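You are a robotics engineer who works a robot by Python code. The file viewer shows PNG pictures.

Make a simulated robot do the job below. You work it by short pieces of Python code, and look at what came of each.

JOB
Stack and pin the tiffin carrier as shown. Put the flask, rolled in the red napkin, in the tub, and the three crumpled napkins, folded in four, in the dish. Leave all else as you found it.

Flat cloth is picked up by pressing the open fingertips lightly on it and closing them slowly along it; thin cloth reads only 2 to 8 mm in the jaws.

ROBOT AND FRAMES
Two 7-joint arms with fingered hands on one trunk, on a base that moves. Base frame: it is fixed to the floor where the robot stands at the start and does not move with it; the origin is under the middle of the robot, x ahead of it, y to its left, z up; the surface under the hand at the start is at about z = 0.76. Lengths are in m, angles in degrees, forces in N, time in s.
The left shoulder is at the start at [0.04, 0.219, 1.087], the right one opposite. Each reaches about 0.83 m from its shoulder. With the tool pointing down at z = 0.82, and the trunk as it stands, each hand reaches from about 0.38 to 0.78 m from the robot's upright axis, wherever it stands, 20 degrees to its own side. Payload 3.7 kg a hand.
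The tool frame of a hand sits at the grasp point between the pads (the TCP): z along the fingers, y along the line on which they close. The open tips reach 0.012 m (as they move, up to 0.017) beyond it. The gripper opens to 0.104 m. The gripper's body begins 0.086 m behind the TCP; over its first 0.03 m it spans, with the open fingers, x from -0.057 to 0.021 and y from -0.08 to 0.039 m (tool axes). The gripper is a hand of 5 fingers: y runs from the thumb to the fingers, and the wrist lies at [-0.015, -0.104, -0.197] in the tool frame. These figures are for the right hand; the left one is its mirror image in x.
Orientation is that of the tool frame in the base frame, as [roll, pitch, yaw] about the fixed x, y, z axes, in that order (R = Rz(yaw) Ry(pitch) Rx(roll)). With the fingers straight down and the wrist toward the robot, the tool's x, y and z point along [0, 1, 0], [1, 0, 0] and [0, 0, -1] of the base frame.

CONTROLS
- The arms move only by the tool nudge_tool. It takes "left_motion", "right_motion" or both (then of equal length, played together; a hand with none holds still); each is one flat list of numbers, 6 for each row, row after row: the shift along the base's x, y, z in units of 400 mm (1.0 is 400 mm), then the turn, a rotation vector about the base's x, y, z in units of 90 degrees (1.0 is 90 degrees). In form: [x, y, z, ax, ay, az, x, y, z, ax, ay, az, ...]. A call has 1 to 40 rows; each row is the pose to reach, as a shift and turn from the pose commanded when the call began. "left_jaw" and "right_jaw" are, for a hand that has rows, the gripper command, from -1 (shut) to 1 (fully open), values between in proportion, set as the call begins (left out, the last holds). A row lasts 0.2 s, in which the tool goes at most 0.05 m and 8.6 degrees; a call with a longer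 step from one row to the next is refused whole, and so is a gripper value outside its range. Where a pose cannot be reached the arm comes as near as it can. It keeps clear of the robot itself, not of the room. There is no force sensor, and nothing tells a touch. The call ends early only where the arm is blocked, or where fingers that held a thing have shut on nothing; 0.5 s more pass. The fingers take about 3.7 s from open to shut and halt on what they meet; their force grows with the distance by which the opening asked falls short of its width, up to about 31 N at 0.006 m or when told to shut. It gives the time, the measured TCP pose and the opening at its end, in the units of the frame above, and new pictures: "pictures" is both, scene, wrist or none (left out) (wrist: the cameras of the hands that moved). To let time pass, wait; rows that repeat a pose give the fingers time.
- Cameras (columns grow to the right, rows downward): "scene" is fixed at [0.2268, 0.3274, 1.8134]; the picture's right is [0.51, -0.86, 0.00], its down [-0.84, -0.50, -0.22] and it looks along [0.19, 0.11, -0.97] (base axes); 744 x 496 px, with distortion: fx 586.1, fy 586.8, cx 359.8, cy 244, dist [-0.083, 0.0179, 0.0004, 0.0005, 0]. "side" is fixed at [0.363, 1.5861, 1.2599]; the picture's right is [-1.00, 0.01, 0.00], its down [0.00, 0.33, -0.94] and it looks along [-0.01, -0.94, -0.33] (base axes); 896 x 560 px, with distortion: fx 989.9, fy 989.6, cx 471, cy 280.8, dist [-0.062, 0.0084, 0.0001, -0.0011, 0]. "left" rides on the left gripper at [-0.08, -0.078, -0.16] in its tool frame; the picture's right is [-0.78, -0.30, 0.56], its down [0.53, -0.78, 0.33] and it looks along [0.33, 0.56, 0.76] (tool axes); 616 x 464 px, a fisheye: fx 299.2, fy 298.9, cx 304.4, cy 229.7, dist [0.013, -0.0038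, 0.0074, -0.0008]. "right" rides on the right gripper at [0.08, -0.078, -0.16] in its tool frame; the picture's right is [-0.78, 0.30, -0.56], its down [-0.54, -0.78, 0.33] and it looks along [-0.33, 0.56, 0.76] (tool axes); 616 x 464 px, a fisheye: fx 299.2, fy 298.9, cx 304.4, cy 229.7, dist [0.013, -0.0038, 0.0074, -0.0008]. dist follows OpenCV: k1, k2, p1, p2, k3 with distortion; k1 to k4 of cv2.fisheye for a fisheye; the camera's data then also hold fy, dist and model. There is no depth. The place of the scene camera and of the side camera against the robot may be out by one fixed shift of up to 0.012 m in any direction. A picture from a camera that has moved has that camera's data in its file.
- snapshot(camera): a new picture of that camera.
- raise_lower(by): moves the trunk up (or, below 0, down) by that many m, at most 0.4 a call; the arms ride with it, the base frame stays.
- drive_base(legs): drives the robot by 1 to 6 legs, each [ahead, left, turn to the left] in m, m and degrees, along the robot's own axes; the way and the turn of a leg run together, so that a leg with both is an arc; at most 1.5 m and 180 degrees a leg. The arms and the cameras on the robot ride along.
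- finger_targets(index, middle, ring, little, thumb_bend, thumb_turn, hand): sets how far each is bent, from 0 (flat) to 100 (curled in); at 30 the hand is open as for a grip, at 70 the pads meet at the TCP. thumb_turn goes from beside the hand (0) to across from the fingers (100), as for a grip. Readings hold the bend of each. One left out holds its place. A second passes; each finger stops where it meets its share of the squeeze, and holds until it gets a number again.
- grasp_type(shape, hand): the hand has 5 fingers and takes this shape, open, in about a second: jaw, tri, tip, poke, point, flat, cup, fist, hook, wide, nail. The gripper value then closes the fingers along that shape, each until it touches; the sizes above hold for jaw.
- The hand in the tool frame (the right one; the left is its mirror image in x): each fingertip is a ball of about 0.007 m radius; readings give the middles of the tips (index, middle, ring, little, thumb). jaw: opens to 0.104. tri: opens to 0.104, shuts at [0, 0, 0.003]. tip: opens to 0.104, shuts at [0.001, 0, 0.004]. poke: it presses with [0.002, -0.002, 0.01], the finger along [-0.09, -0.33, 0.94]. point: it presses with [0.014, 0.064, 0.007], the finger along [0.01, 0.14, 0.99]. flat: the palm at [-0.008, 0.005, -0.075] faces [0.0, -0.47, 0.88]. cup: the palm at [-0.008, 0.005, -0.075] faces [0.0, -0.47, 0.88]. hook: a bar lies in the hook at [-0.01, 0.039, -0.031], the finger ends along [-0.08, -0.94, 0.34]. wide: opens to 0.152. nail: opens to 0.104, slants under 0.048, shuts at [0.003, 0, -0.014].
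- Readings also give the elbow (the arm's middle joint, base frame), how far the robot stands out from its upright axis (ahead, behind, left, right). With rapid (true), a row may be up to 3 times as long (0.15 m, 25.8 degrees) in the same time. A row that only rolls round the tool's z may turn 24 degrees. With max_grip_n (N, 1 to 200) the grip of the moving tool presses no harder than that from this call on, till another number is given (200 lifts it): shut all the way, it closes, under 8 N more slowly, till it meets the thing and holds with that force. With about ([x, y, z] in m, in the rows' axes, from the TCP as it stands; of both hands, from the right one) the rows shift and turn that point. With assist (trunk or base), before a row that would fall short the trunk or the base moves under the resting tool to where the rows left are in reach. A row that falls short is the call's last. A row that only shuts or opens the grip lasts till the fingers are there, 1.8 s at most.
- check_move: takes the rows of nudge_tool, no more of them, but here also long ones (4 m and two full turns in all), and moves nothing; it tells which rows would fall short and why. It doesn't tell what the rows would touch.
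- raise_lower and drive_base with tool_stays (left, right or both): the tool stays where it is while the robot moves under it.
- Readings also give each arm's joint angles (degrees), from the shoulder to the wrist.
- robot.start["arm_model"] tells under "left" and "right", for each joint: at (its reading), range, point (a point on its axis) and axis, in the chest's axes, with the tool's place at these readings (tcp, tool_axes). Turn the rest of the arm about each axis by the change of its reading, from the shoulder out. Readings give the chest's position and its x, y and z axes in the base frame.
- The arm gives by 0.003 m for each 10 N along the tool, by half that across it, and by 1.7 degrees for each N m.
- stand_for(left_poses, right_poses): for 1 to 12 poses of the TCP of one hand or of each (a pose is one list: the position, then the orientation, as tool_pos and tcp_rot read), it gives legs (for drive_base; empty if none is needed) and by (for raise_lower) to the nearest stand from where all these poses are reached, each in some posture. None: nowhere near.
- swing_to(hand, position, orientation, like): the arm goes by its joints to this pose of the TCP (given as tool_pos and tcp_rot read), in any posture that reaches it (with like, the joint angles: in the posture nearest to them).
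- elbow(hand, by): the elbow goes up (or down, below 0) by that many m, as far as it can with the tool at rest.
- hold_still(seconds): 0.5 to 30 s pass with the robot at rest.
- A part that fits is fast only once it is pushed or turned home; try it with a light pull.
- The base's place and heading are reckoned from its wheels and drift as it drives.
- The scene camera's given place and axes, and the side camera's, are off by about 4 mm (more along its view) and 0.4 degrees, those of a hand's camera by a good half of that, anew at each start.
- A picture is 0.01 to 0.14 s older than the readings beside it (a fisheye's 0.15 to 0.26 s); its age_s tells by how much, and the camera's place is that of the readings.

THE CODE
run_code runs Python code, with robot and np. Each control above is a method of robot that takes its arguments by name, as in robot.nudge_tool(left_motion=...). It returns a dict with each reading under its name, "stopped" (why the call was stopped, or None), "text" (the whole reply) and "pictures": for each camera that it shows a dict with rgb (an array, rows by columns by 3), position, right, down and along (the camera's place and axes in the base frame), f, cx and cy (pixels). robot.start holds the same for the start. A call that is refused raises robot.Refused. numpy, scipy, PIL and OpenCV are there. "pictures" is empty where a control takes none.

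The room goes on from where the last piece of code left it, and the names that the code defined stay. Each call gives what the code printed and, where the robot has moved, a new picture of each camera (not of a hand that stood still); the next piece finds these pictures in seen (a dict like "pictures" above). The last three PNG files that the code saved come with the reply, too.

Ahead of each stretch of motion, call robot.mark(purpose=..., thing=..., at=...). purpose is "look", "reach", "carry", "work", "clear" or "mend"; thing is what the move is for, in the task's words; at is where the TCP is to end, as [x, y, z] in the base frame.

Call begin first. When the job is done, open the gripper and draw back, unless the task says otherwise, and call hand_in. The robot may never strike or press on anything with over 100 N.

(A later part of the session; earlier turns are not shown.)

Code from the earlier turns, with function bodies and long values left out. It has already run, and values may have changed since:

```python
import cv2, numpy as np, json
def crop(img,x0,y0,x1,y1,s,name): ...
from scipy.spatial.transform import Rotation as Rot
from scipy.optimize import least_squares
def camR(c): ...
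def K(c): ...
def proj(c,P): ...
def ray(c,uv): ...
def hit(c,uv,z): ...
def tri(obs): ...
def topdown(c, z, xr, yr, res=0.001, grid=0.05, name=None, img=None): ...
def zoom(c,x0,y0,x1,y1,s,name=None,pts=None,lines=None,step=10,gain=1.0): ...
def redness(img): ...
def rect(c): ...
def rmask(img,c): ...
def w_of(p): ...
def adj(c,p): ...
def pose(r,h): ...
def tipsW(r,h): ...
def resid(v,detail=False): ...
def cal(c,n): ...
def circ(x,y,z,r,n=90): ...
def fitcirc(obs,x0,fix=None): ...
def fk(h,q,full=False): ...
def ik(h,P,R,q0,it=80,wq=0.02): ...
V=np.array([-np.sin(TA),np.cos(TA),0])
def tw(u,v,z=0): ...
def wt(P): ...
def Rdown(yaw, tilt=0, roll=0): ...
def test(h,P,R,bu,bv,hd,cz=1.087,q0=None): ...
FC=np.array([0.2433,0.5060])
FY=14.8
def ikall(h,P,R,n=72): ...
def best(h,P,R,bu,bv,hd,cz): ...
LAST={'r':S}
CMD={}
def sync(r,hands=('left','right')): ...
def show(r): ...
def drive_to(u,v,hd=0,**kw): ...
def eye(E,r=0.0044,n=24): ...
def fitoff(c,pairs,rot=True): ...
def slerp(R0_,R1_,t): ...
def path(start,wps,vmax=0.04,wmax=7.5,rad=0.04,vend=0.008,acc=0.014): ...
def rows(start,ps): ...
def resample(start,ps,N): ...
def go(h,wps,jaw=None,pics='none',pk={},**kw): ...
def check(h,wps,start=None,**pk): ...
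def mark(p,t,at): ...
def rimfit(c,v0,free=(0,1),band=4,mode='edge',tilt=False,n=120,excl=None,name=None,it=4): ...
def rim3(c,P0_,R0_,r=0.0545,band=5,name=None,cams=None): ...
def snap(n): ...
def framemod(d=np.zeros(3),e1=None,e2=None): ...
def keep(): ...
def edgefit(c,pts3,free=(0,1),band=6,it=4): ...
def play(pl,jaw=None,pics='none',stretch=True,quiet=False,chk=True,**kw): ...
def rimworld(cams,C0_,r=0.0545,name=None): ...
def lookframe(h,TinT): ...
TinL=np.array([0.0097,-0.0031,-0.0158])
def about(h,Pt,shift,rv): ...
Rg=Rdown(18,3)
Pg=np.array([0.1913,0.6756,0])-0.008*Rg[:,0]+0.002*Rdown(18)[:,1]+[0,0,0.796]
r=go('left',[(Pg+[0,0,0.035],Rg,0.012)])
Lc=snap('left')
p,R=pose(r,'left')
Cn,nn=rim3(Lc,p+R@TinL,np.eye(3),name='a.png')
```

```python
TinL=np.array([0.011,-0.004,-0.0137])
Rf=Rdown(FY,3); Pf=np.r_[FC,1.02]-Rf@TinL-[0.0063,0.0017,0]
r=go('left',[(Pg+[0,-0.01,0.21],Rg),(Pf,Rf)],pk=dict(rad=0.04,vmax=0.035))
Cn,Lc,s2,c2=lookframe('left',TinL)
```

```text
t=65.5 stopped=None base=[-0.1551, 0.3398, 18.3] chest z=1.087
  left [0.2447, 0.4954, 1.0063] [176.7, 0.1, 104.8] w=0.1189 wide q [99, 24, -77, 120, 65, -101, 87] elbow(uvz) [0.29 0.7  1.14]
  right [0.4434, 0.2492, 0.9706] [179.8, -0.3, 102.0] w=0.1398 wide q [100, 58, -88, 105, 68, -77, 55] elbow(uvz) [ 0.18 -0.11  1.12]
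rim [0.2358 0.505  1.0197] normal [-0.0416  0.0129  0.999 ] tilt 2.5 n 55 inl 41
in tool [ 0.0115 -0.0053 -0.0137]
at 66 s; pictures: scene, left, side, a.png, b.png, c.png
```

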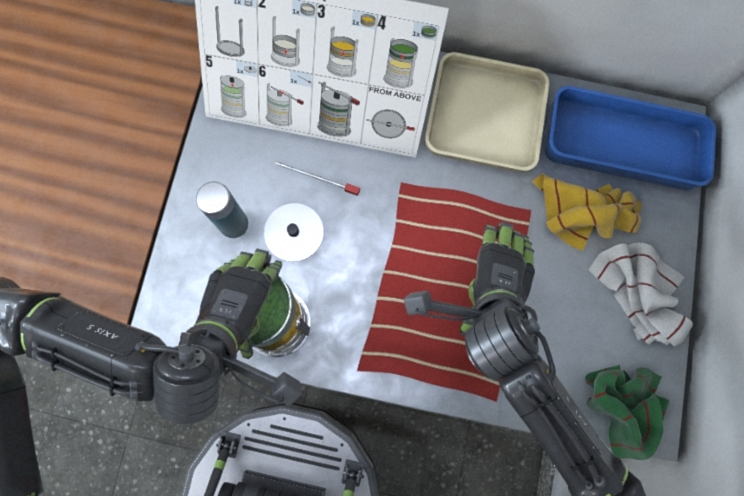

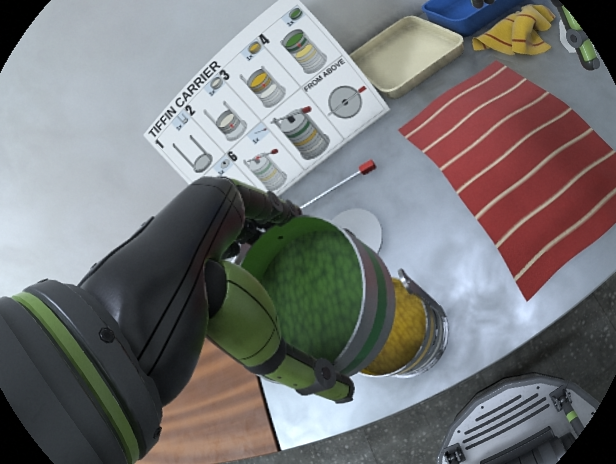

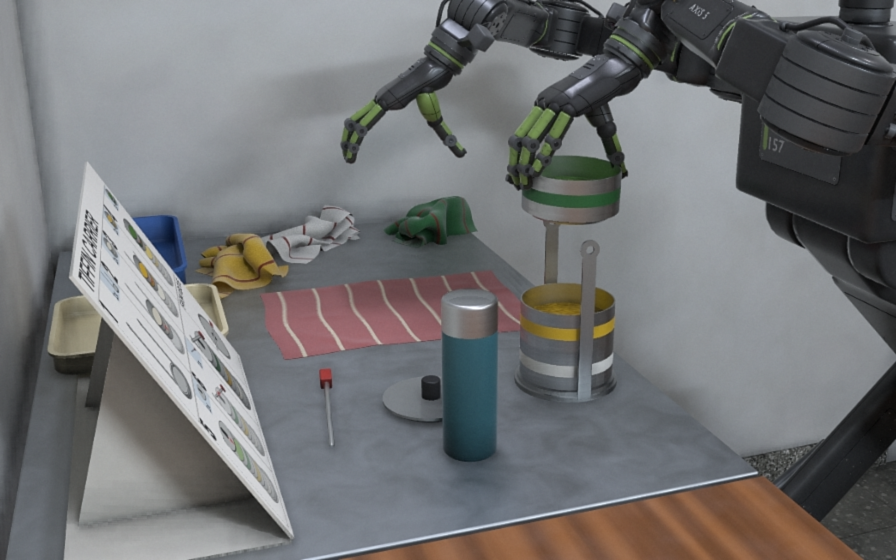

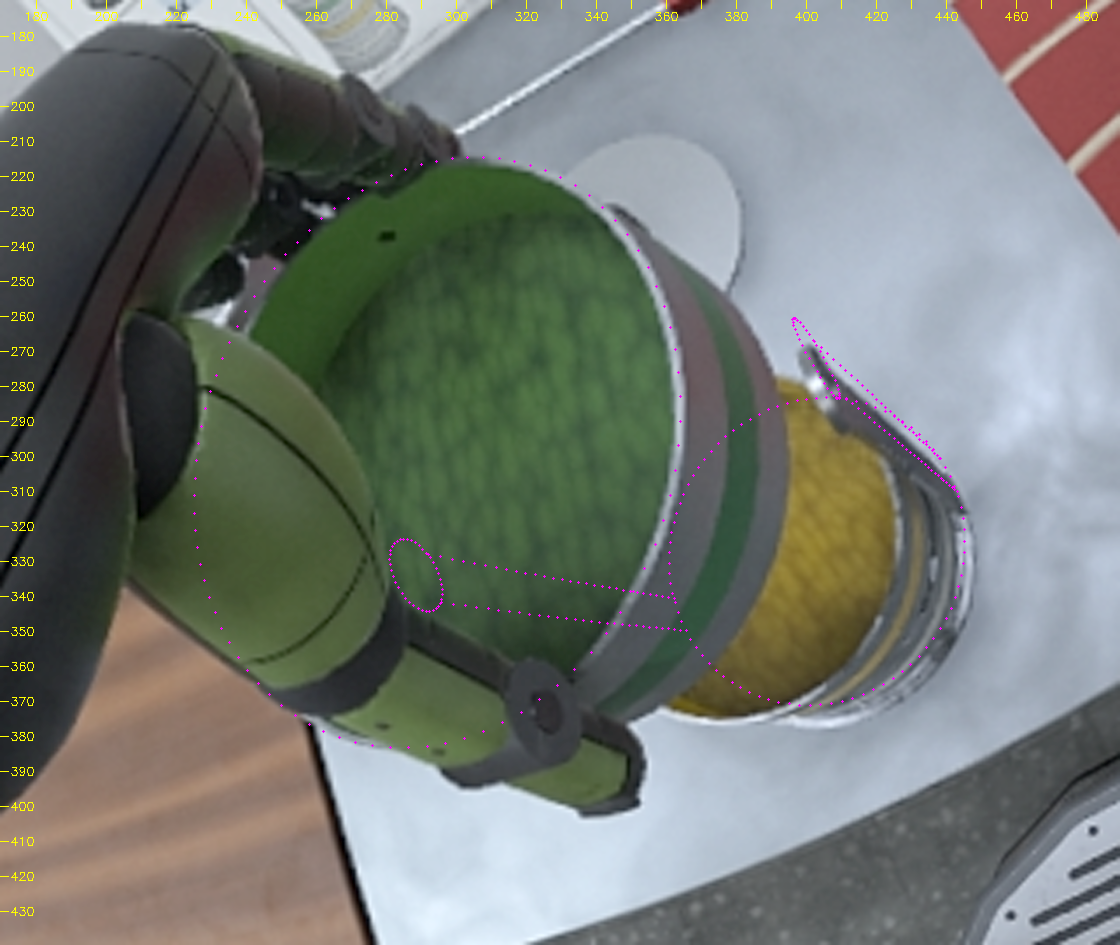

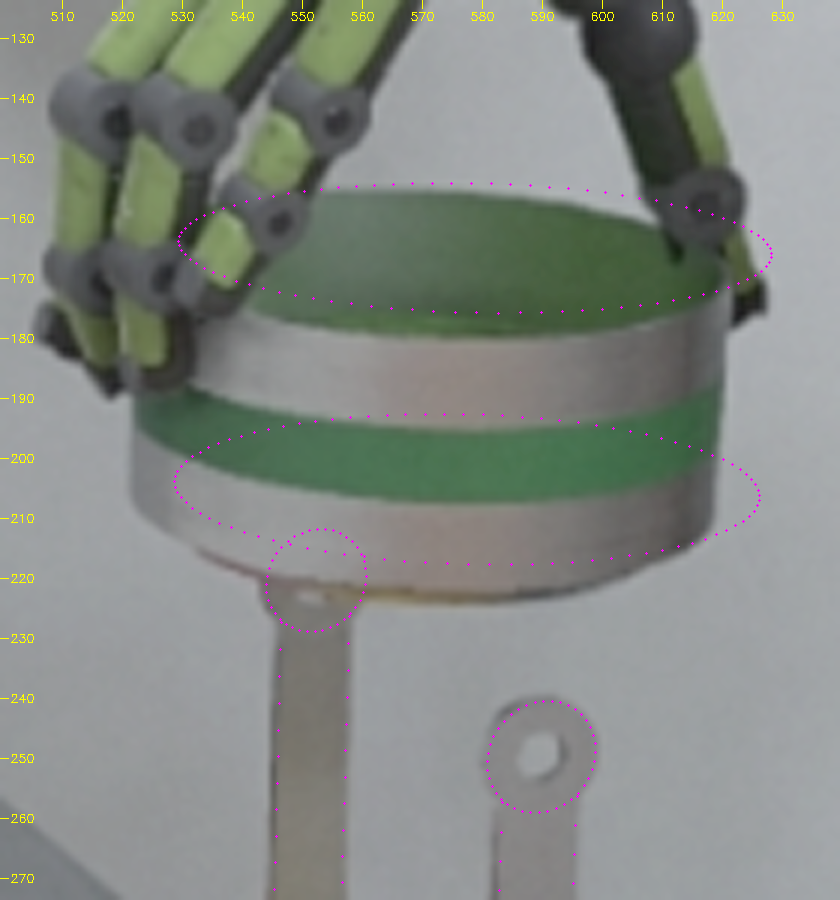

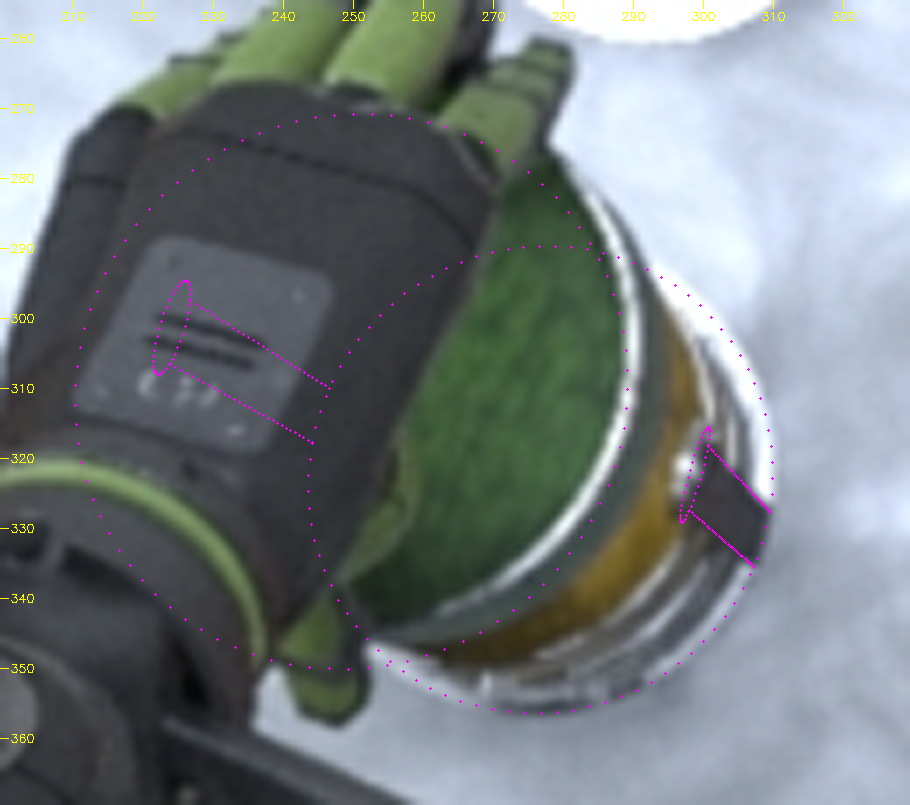

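```python
P,R=about('left',TinL,[-0.0003,-0.0012,0],[0.022,0.018,0])
r=go('left',[(P+[0,0,-0.008],R,0.007,0.003),(P+[0,0,-0.035],None,0.009),(P+[0,0,-0.09],None,0.02),(P+[0,0,-0.1105],None,0.006)],pk=dict(vend=0.003))
print(CMD['left'][0])
s2=snap('side'); zoom(s2,500,220,640,410,6,'b.png',gain=1.4,lines=[proj(s2,circ(*FC,0.908,0.0545))]);
```

```text
!! stopped in row 7 (left hand): the held thing left the tool; the commanded pose is now the measured one {'left': np.float64(0.033032094899800676)}

t=67.7 stopped=stopped in row 7 (left hand): the held thing left the tool; the commanded pose is now the measured one base=[-0.1551, 0.3398, 18.3] chest z=1.086
  left [0.2451, 0.4942, 0.9287] [176.7, -1.3, 104.9] w=0.0699 wide q [92, 24, -85, 123, 54, -98, 91] elbow(uvz) [0.3 0.7 1.1]
  right [0.4434, 0.2492, 0.9706] [179.8, -0.3, 102.0] w=0.1398 wide q [100, 58, -88, 105, 68, -77, 55] elbow(uvz) [ 0.18 -0.11  1.12]
Traceback (most recent call last):
  File "code40", line 3, in <module>
    r=go('left',[(P+[0,0,-0.008],R,0.007,0.003),(P+[0,0,-0.035],None,0.009),(P+[0,0,-0.09],None,0.02),(P+[0,0,-0.1105],None,0.006)],pk=dict(vend=0.003))
  File "code14", line 67, in go
    return play({h:path(CMD[h],wps,**pk)},jaw={h:jaw},pics=pics,**kw)
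  File "code29", line 10, in play
    return _play(pl,jaw=jaw,pics=pics,stretch=stretch,quiet=quiet,**kw)
  File "code14", line 63, in play
    print('!!',r['stopped'],err); print(r['text'].split('time_s')[0]); sync(r,pl.keys()); show(r); raise RuntimeError('stopped')
                                                                                                   ^^^^^^^^^^^^^^^^^^^^^^^^^^^^^
RuntimeError: stopped
at 68 s; pictures: scene, left, side
```

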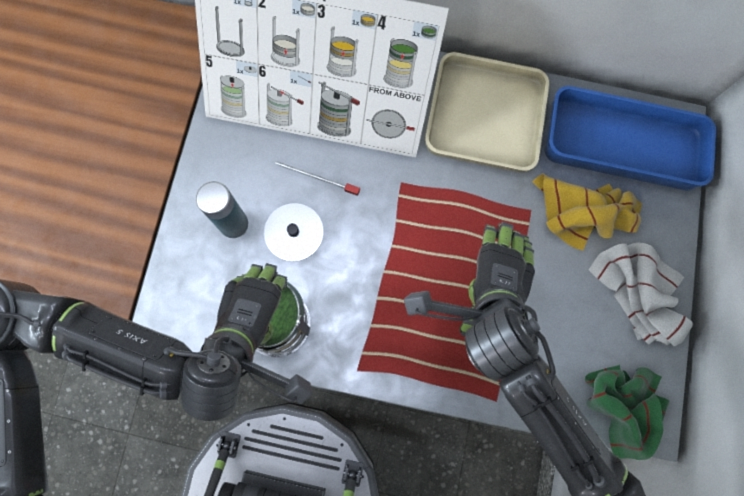

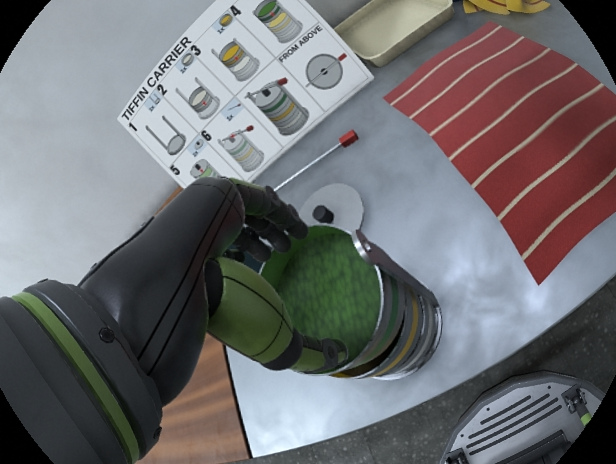

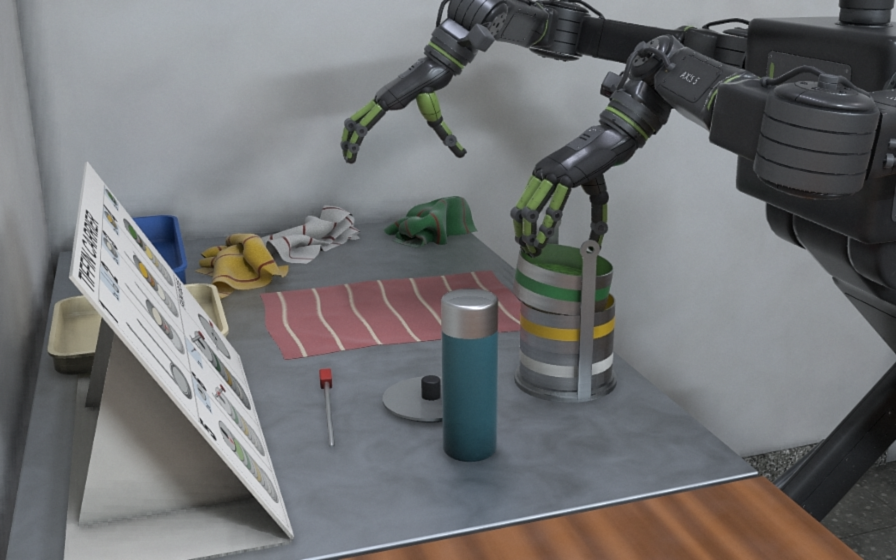

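```python
keep(); Lc=cal(seen['left'],'left'); s2=cal(seen['side'],'side'); c2=cal(seen['scene'],'scene')
print(LAST['r']['left_fingertips'])
zoom(s2,495,200,640,410,6,'b.png',gain=1.4,lines=[proj(s2,circ(*FC,0.908,0.0545)),proj(s2,circ(*FC,0.862,0.0545))])
zoom(Lc,230,190,460,400,4.5,'a.png',gain=1.4)
zoom(c2,200,255,330,370,7,'c.png',lines=[proj(c2,m) for m in framemod()+[circ(*FC,0.908,0.0545)]]);
```

```text
[[-0.0059, 0.0415, 0.0037], [0.0115, 0.0406, 0.0038], [0.027, 0.0415, -0.0001], [0.0415, 0.0427, -0.0116], [-0.0002, -0.0436, 0.0028]]
at 68 s; pictures: b.png, a.png, c.png
```

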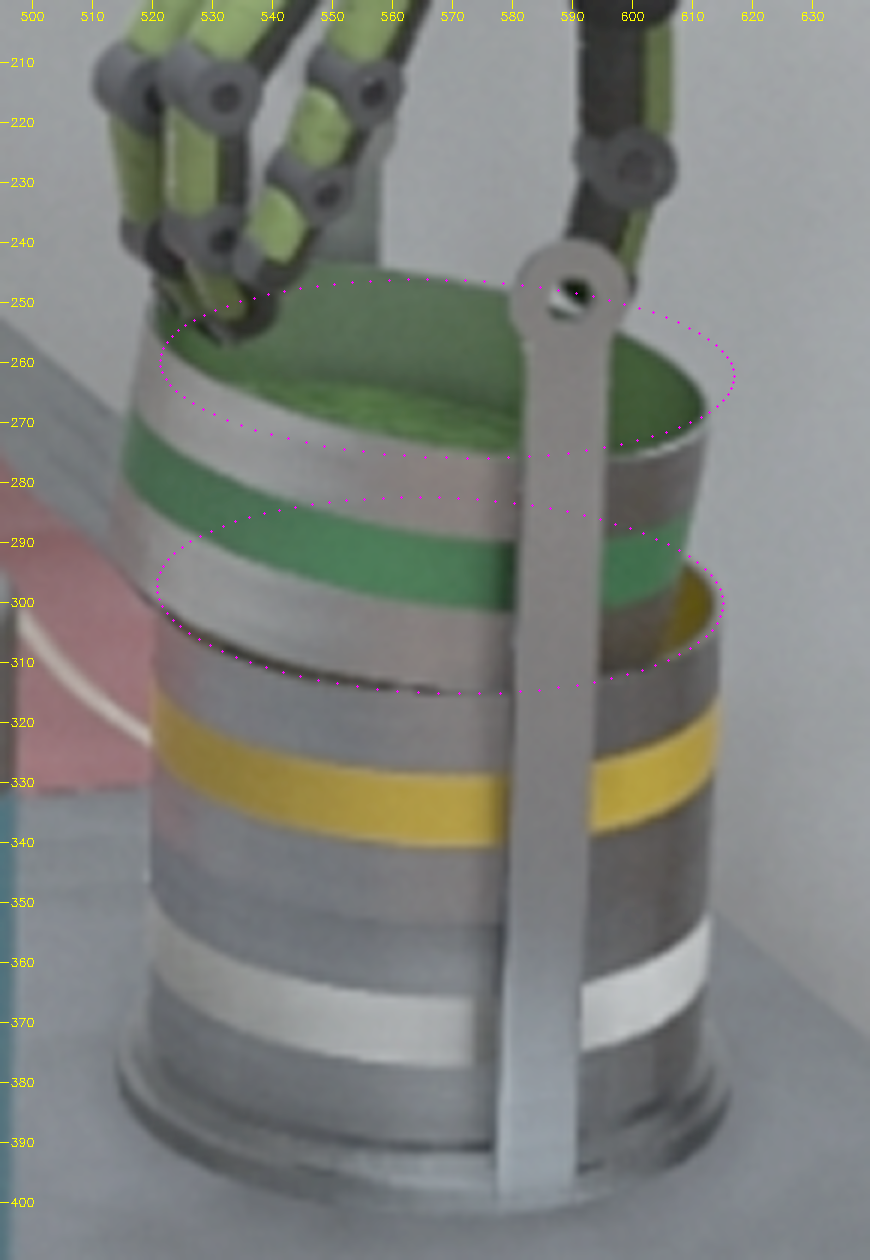

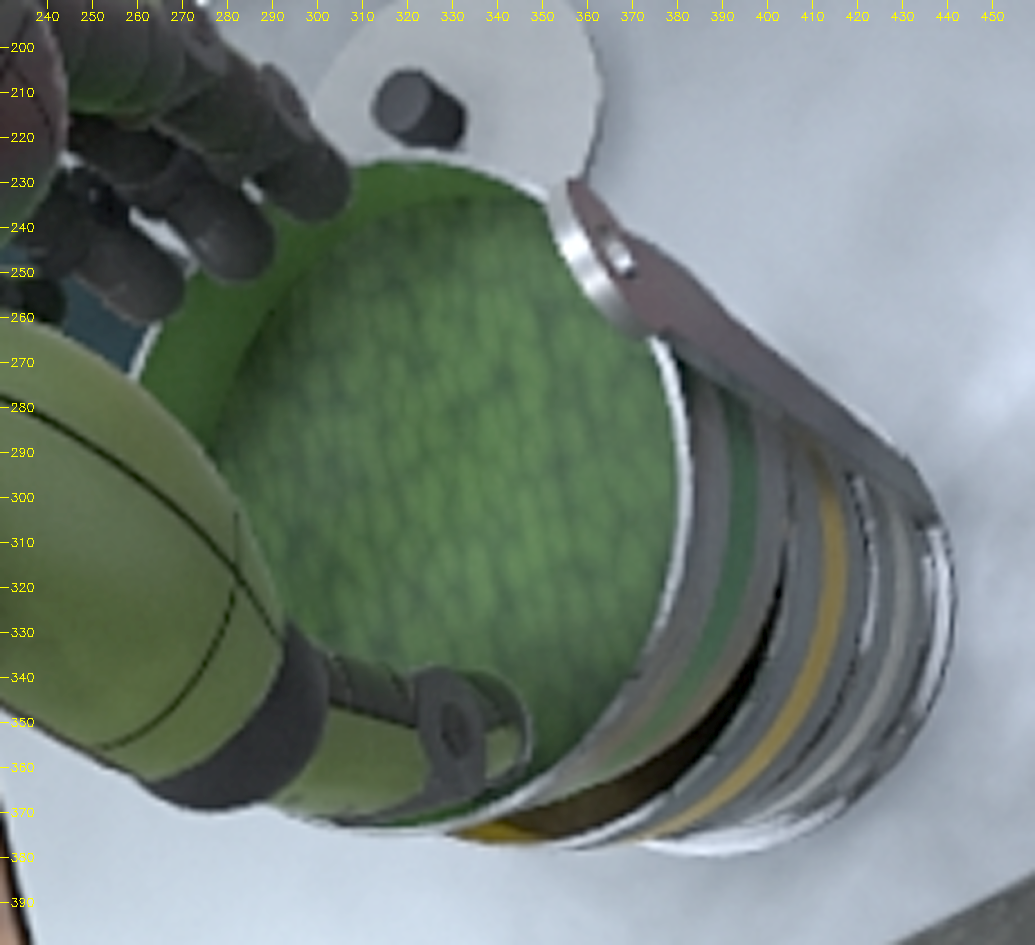

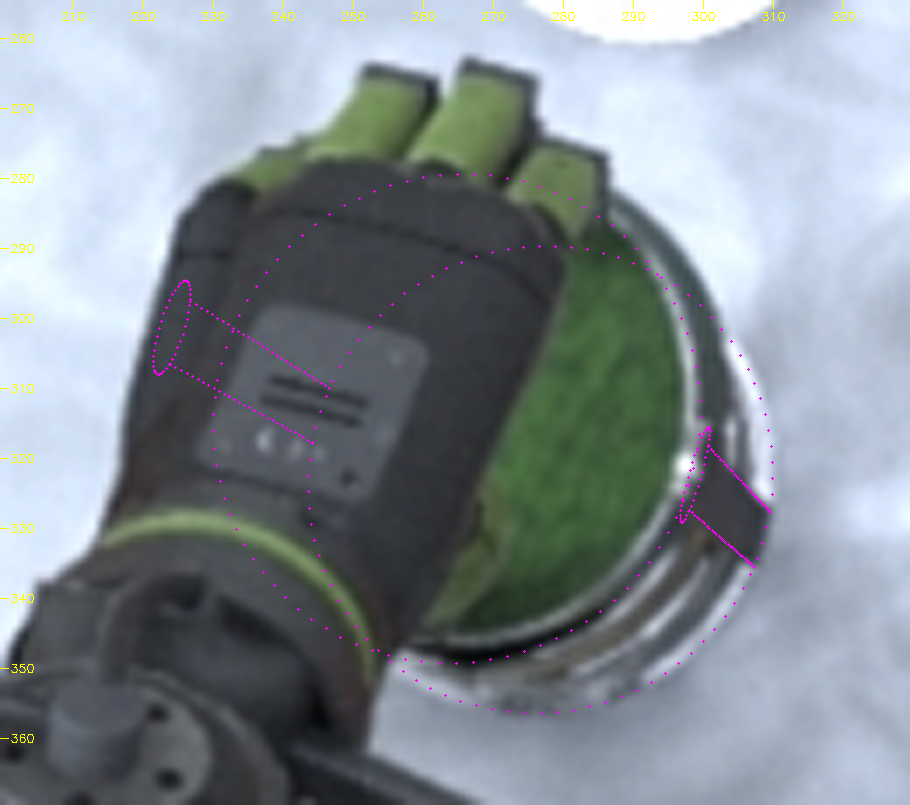

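```python
R8=Rot.from_rotvec(np.radians(-8)*V).as_matrix(); print(R8[:,2])
Cg,ng=rim3(Lc,np.array([0.241,0.506,0.911]),R8,band=7,name='a.png')
# world fit from hand-picked points in side and scene
def fit5(obs,C0_,R0_,r=0.0543):
    a=np.linspace(0,2*np.pi,1440,endpoint=False); base=np.stack([r*np.cos(a),r*np.sin(a),0*a],1)
    def f(x):
        M=Rot.from_rotvec([x[3],x[4],0]).as_matrix()@R0_; o=[]
        for c,dz,pts in obs:
            q=proj(c,C0_+x[:3]+(base+[0,0,dz])@M.T); t=np.roll(q,-1,0)-np.roll(q,1,0); nr=np.c_[t[:,1],-t[:,0]]; nr/=np.linalg.norm(nr,axis=1,keepdims=True)
            for p in pts:
                i=np.argmin(((q-p)**2).sum(1)); o.append((np.array(p)-q[i])@nr[i])
        return np.array(o)
    s=least_squares(f,np.zeros(5)+1e-4,x_scale=[.001]*3+[.01]*2); print(C0_+s.x[:3],(Rot.from_rotvec([*s.x[3:],0]).as_matrix()@R0_)[:,2],np.round(s.fun,1))
fit5([(s2,0,[(612.5,268),(600,275.7),(570,274.5),(540,266),(550,243),(575,247.3),(519.3,251)]),(c2,0,[(298,310),(293,292),(290,333),(275,343.5),(265,345.5)])],np.array([0.247,0.508,0.909]),R8)
```

```text
[-0.1321 -0.0439  0.9903]
rim [0.2398 0.5048 0.9116] normal [-0.161   0.0288  0.9865] tilt 9.4 n 52 inl 40
[0.2473 0.5097 0.9111] [-0.1776  0.0049  0.9841] [ 0.1  0.2 -0.2  0.   0.1 -0.   0.1  0.   0.  -0.   0.  -0.1]
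at 68 s; pictures: a.png
```

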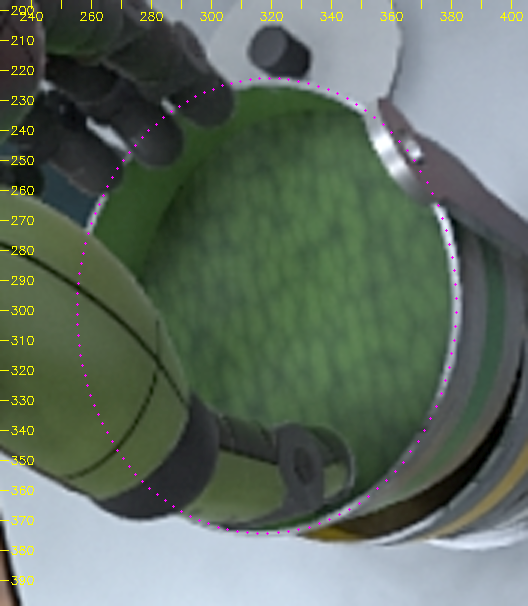

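```python
Rt=Rot.align_vectors([[-0.172,0.008,0.985]],[[0,0,1]])[0].as_matrix()
Rg2=Rt@Rdown(FY,1.5); Cg=np.array([0.2399,0.5050,0.9125]); Pg2=Cg-Rg2@np.array([0.009,-0.002,-0.0165])
print(Pg2)
mark('mend','green tin',Pg2)
P=CMD['left'][0]
go('left',[(P+[0,0,0.014],None,0.008)],quiet=True)
Ph=Pg2-0.045*Rg2[:,2]
play({'left':resample(CMD['left'],[(Ph,Rg2)],9)},jaw={'left':0.9})
```

```text
[0.2473 0.4968 0.8972]
t=70.7 stopped=None base=[-0.1551, 0.3398, 18.3] chest z=1.086
  left [0.2379, 0.4975, 0.9403] [169.4, 2.8, 104.8] w=0.1440 wide q [91, 27, -85, 130, 47, -98, 96] elbow(uvz) [0.29 0.72 1.1 ]
  right [0.4433, 0.2491, 0.9706] [179.8, -0.3, 102.0] w=0.1398 wide q [100, 58, -88, 105, 68, -77, 55] elbow(uvz) [ 0.18 -0.11  1.12]
at 71 s; pictures: scene, left, side
```

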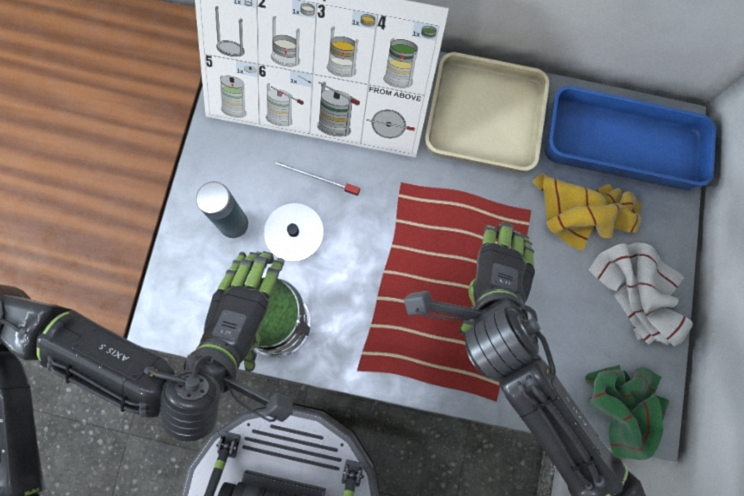

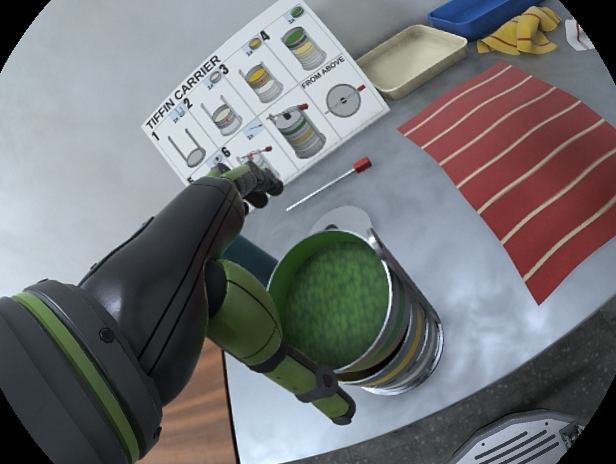

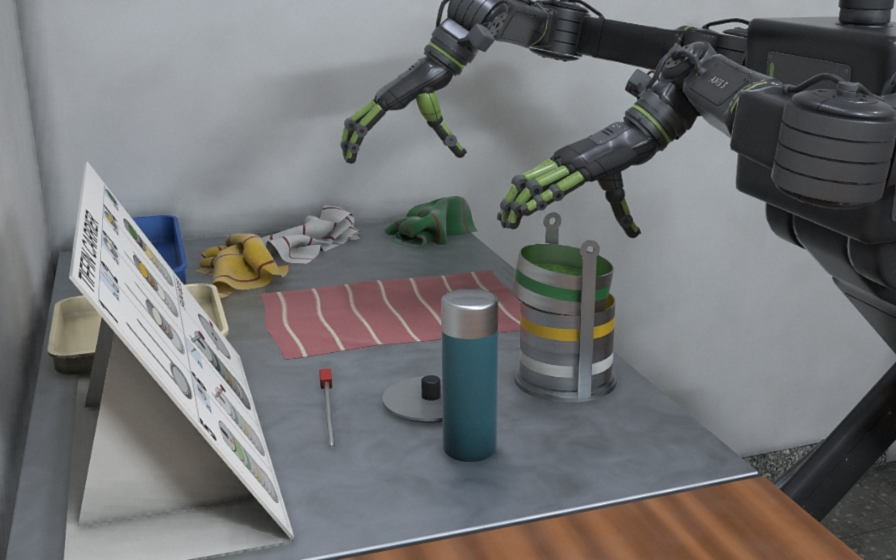

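```python
go('left',[(Pg2,Rg2,0.015)],quiet=True)
r=play({'left':[(Pg2-0.0005*k*Rg2[:,2],Rg2) for k in range(1,6)]},jaw={'left':0.2},max_grip_n=12)
print(r['left_fingertips'],r['left_bend'])
Lc=snap('left'); p,R=pose(r,'left'); Cn,nn=rim3(Lc,Cg,Rt,name='a.png'); print(R.T@(Cn-p),R.T@nn)
zoom(snap('side'),490,190,650,350,6,'b.png',gain=1.4);
```

```text
t=74.1 stopped=None base=[-0.1552, 0.3398, 18.3] chest z=1.086
  left [0.2456, 0.4963, 0.8995] [169.7, 3.0, 104.7] w=0.1083 wide q [88, 27, -90, 129, 40, -94, 98] elbow(uvz) [0.29 0.72 1.07]
  right [0.4432, 0.2492, 0.9708] [179.7, -0.3, 102.0] w=0.1398 wide q [100, 58, -88, 105, 68, -77, 55] elbow(uvz) [ 0.18 -0.11  1.12]
[[-0.006, 0.0581, 0.0029], [0.0106, 0.0556, 0.0036], [0.028, 0.0531, -0.0002], [0.0426, 0.047, -0.0148], [0.0001, -0.0635, -0.0011]] [31.0, 32.0, 35.0, 40.0, 20.0, 97.0]
rim [0.242  0.5074 0.9082] normal [-0.1805 -0.0843  0.98  ] tilt 11.5 n 50 inl 32
[ 0.0112  0.001  -0.0093] [-0.087  -0.0181 -0.996 ]
at 74 s; pictures: scene, left, side, a.png, b.png
```

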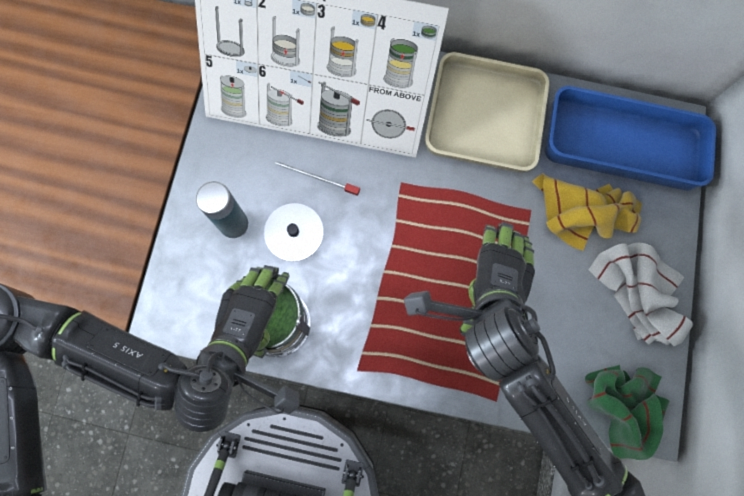

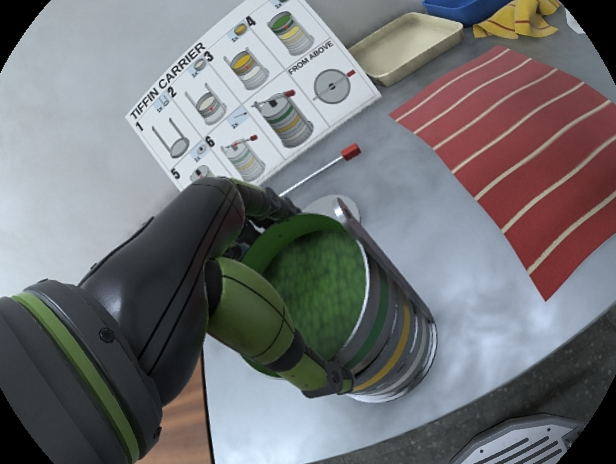

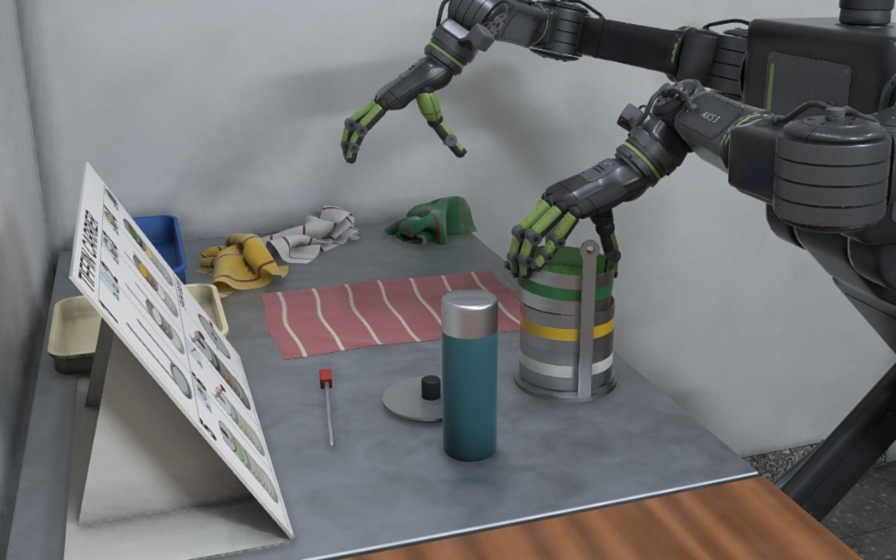

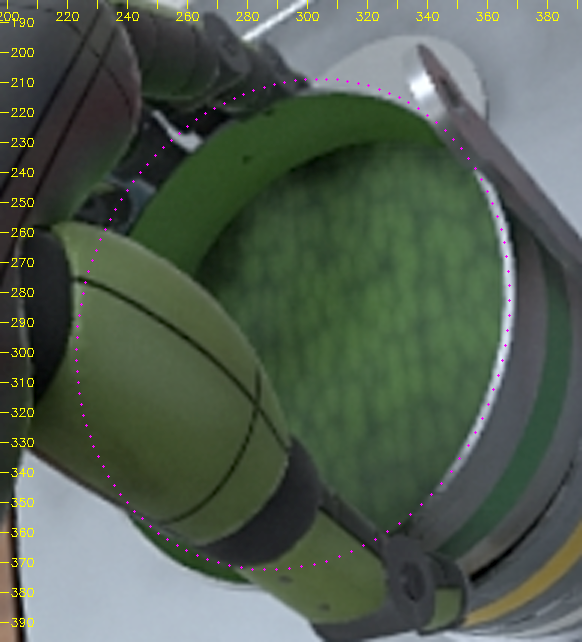

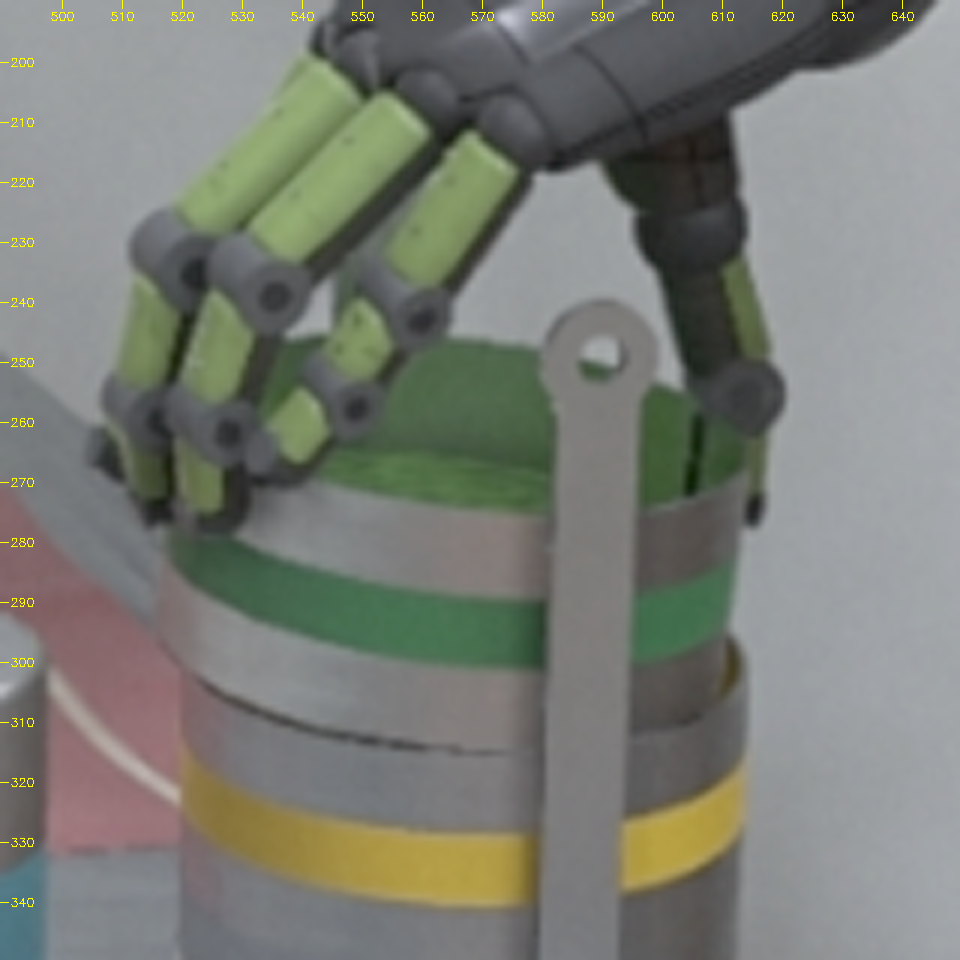

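```python
s2=snap('side'); c2=snap('scene')
R5=Rot.from_rotvec(np.radians(-5)*np.array([0,1,0])).as_matrix()
Cn,nn=rim3(Lc,p+R@np.array([0.0105,-0.003,-0.013]),R5,band=4); TinL=R.T@(Cn-p); print(TinL)
fit5([(s2,0,[(600,274),(570,275.3),(545,270.3),(555,245.8),(575,247.7),(610,270.5)]),(s2,-0.046,[(530,306),(550,312.5)])],np.array([0.247,0.508,0.909]),R5)
P,Rn=about('left',TinL,[-0.0015,-0.001,0.012],[0.0,0.085,0])
r=go('left',[(P,Rn,0.004)],pk=dict(vend=0.003))
s2=snap('side'); c2=snap('scene')
zoom(s2,495,200,640,340,7,'b.png',gain=1.4,lines=[proj(s2,circ(*FC,0.92,0.0543)),proj(s2,circ(*FC,0.874,0.0543))])
zoom(c2,200,255,330,370,7,'c.png',lines=[proj(c2,m) for m in [circ(*FC,0.92,0.054)]]);
```

```text
rim [0.237  0.5037 0.9133] normal [-0.1016  0.0049  0.9948] tilt 5.8 n 45 inl 36
[ 0.0086 -0.0038 -0.0152]
[0.2468 0.506  0.9086] [-0.0925 -0.0069  0.9957] [ 0.1 -0.4  0.4  0.2 -0.1  0.1  0.3 -0.4]
t=75.2 stopped=None base=[-0.1551, 0.3398, 18.3] chest z=1.085
  left [0.2436, 0.4958, 0.9096] [174.2, 2.0, 104.7] w=0.1068 wide q [89, 27, -87, 126, 48, -94, 94] elbow(uvz) [0.29 0.72 1.08]
  right [0.4435, 0.2492, 0.9706] [179.8, -0.3, 102.0] w=0.1398 wide q [100, 58, -88, 105, 68, -77, 55] elbow(uvz) [ 0.18 -0.11  1.12]
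at 75 s; pictures: scene, left, side, b.png, c.png
```

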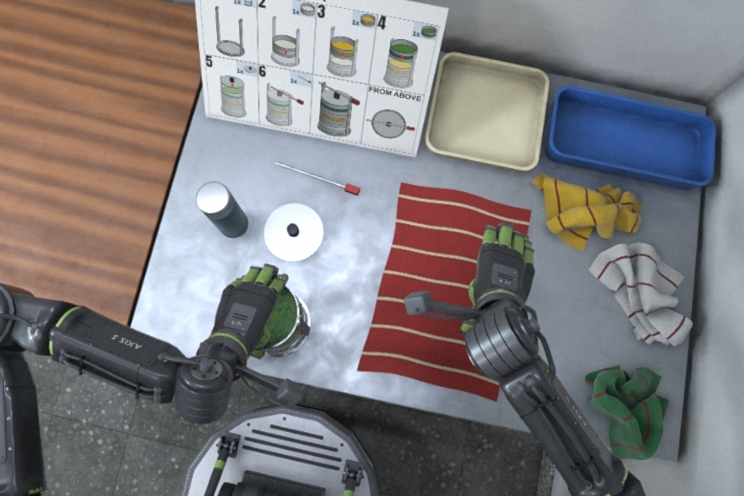

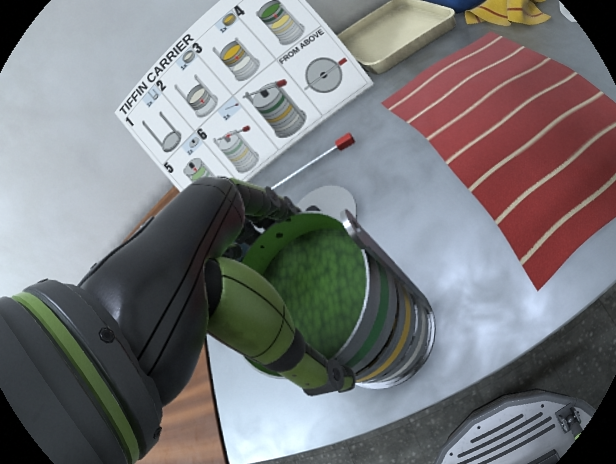

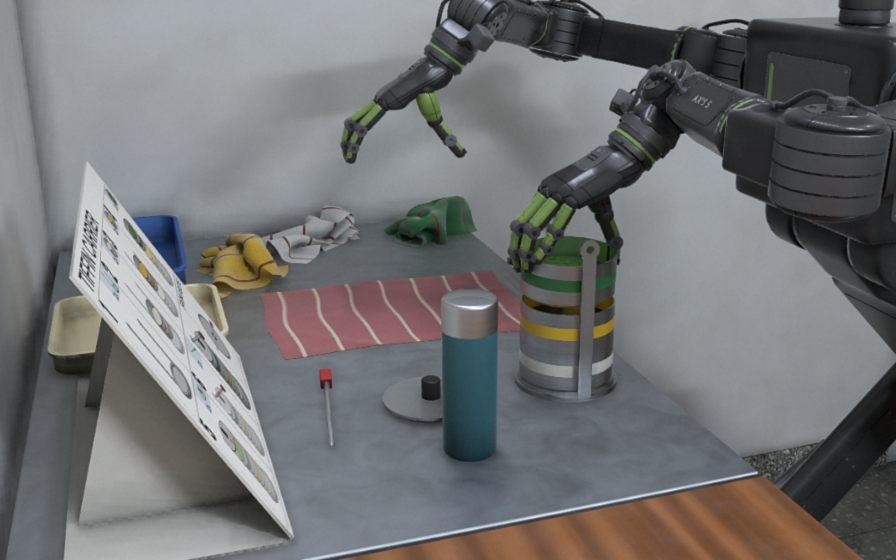

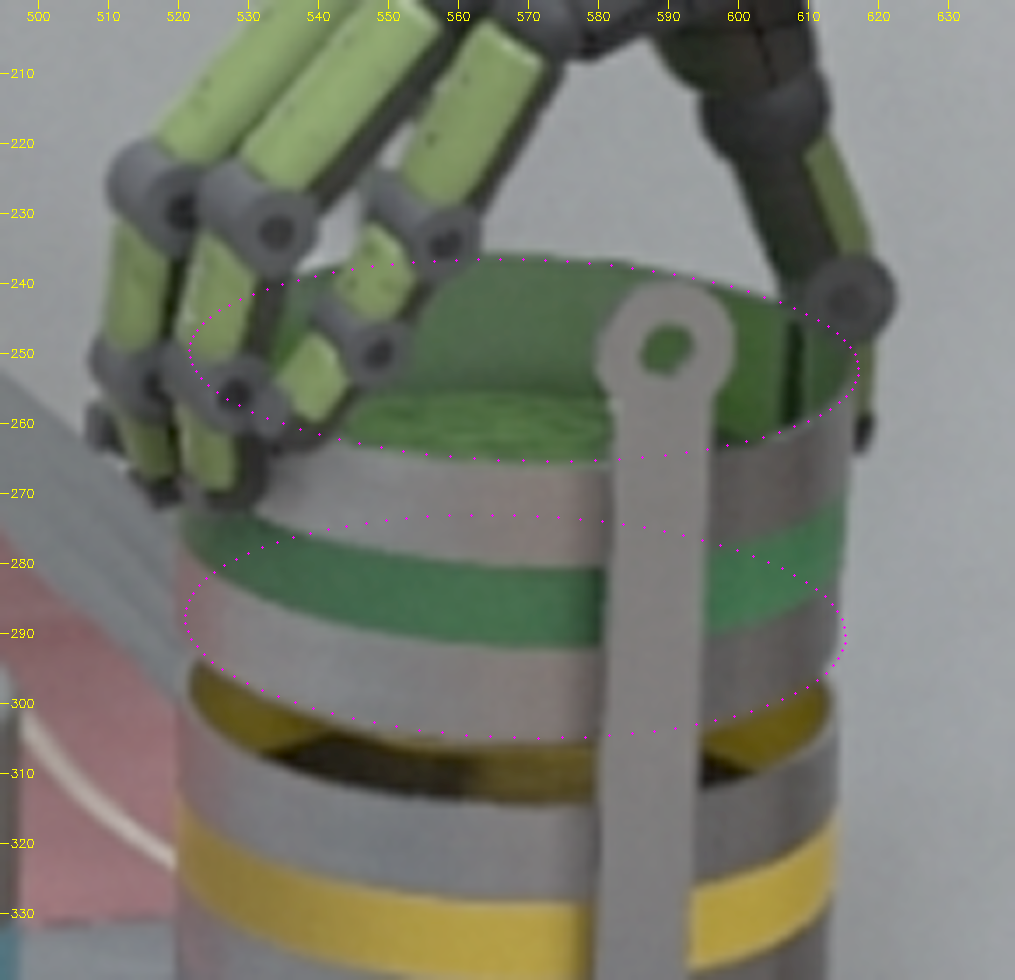

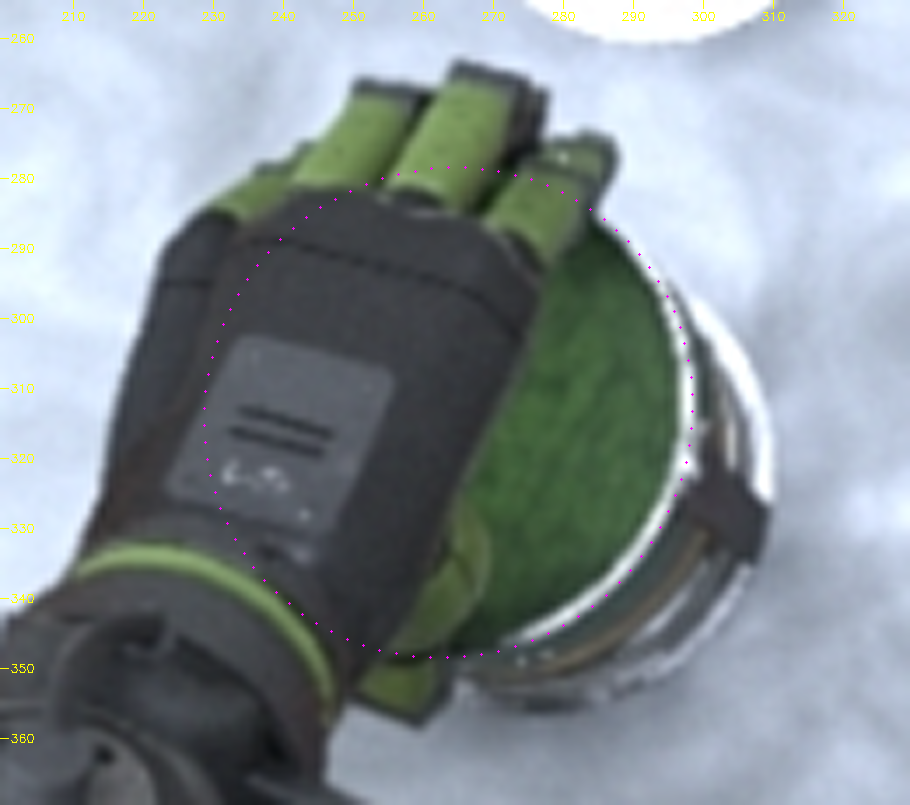

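```python
r=go('left',[(CMD['left'][0]+[-0.0005,-0.0008,-0.0135],None,0.004)],pk=dict(vend=0.003))
print(CMD['left'][0])
s2=snap('side'); zoom(s2,495,200,640,410,5,'b.png',gain=1.4,lines=[proj(s2,circ(*FC,0.908,0.0543))]);
```

```text
t=76.2 stopped=None base=[-0.1551, 0.3398, 18.3] chest z=1.086
  left [0.2429, 0.495, 0.898] [174.3, 1.6, 104.7] w=0.1087 wide q [88, 26, -88, 126, 46, -94, 95] elbow(uvz) [0.29 0.71 1.08]
  right [0.4434, 0.2492, 0.9706] [179.8, -0.3, 102.0] w=0.1398 wide q [100, 58, -88, 105, 68, -77, 55] elbow(uvz) [ 0.18 -0.11  1.12]
[0.2436 0.495  0.8974]
at 76 s; pictures: scene, left, side, b.png
```

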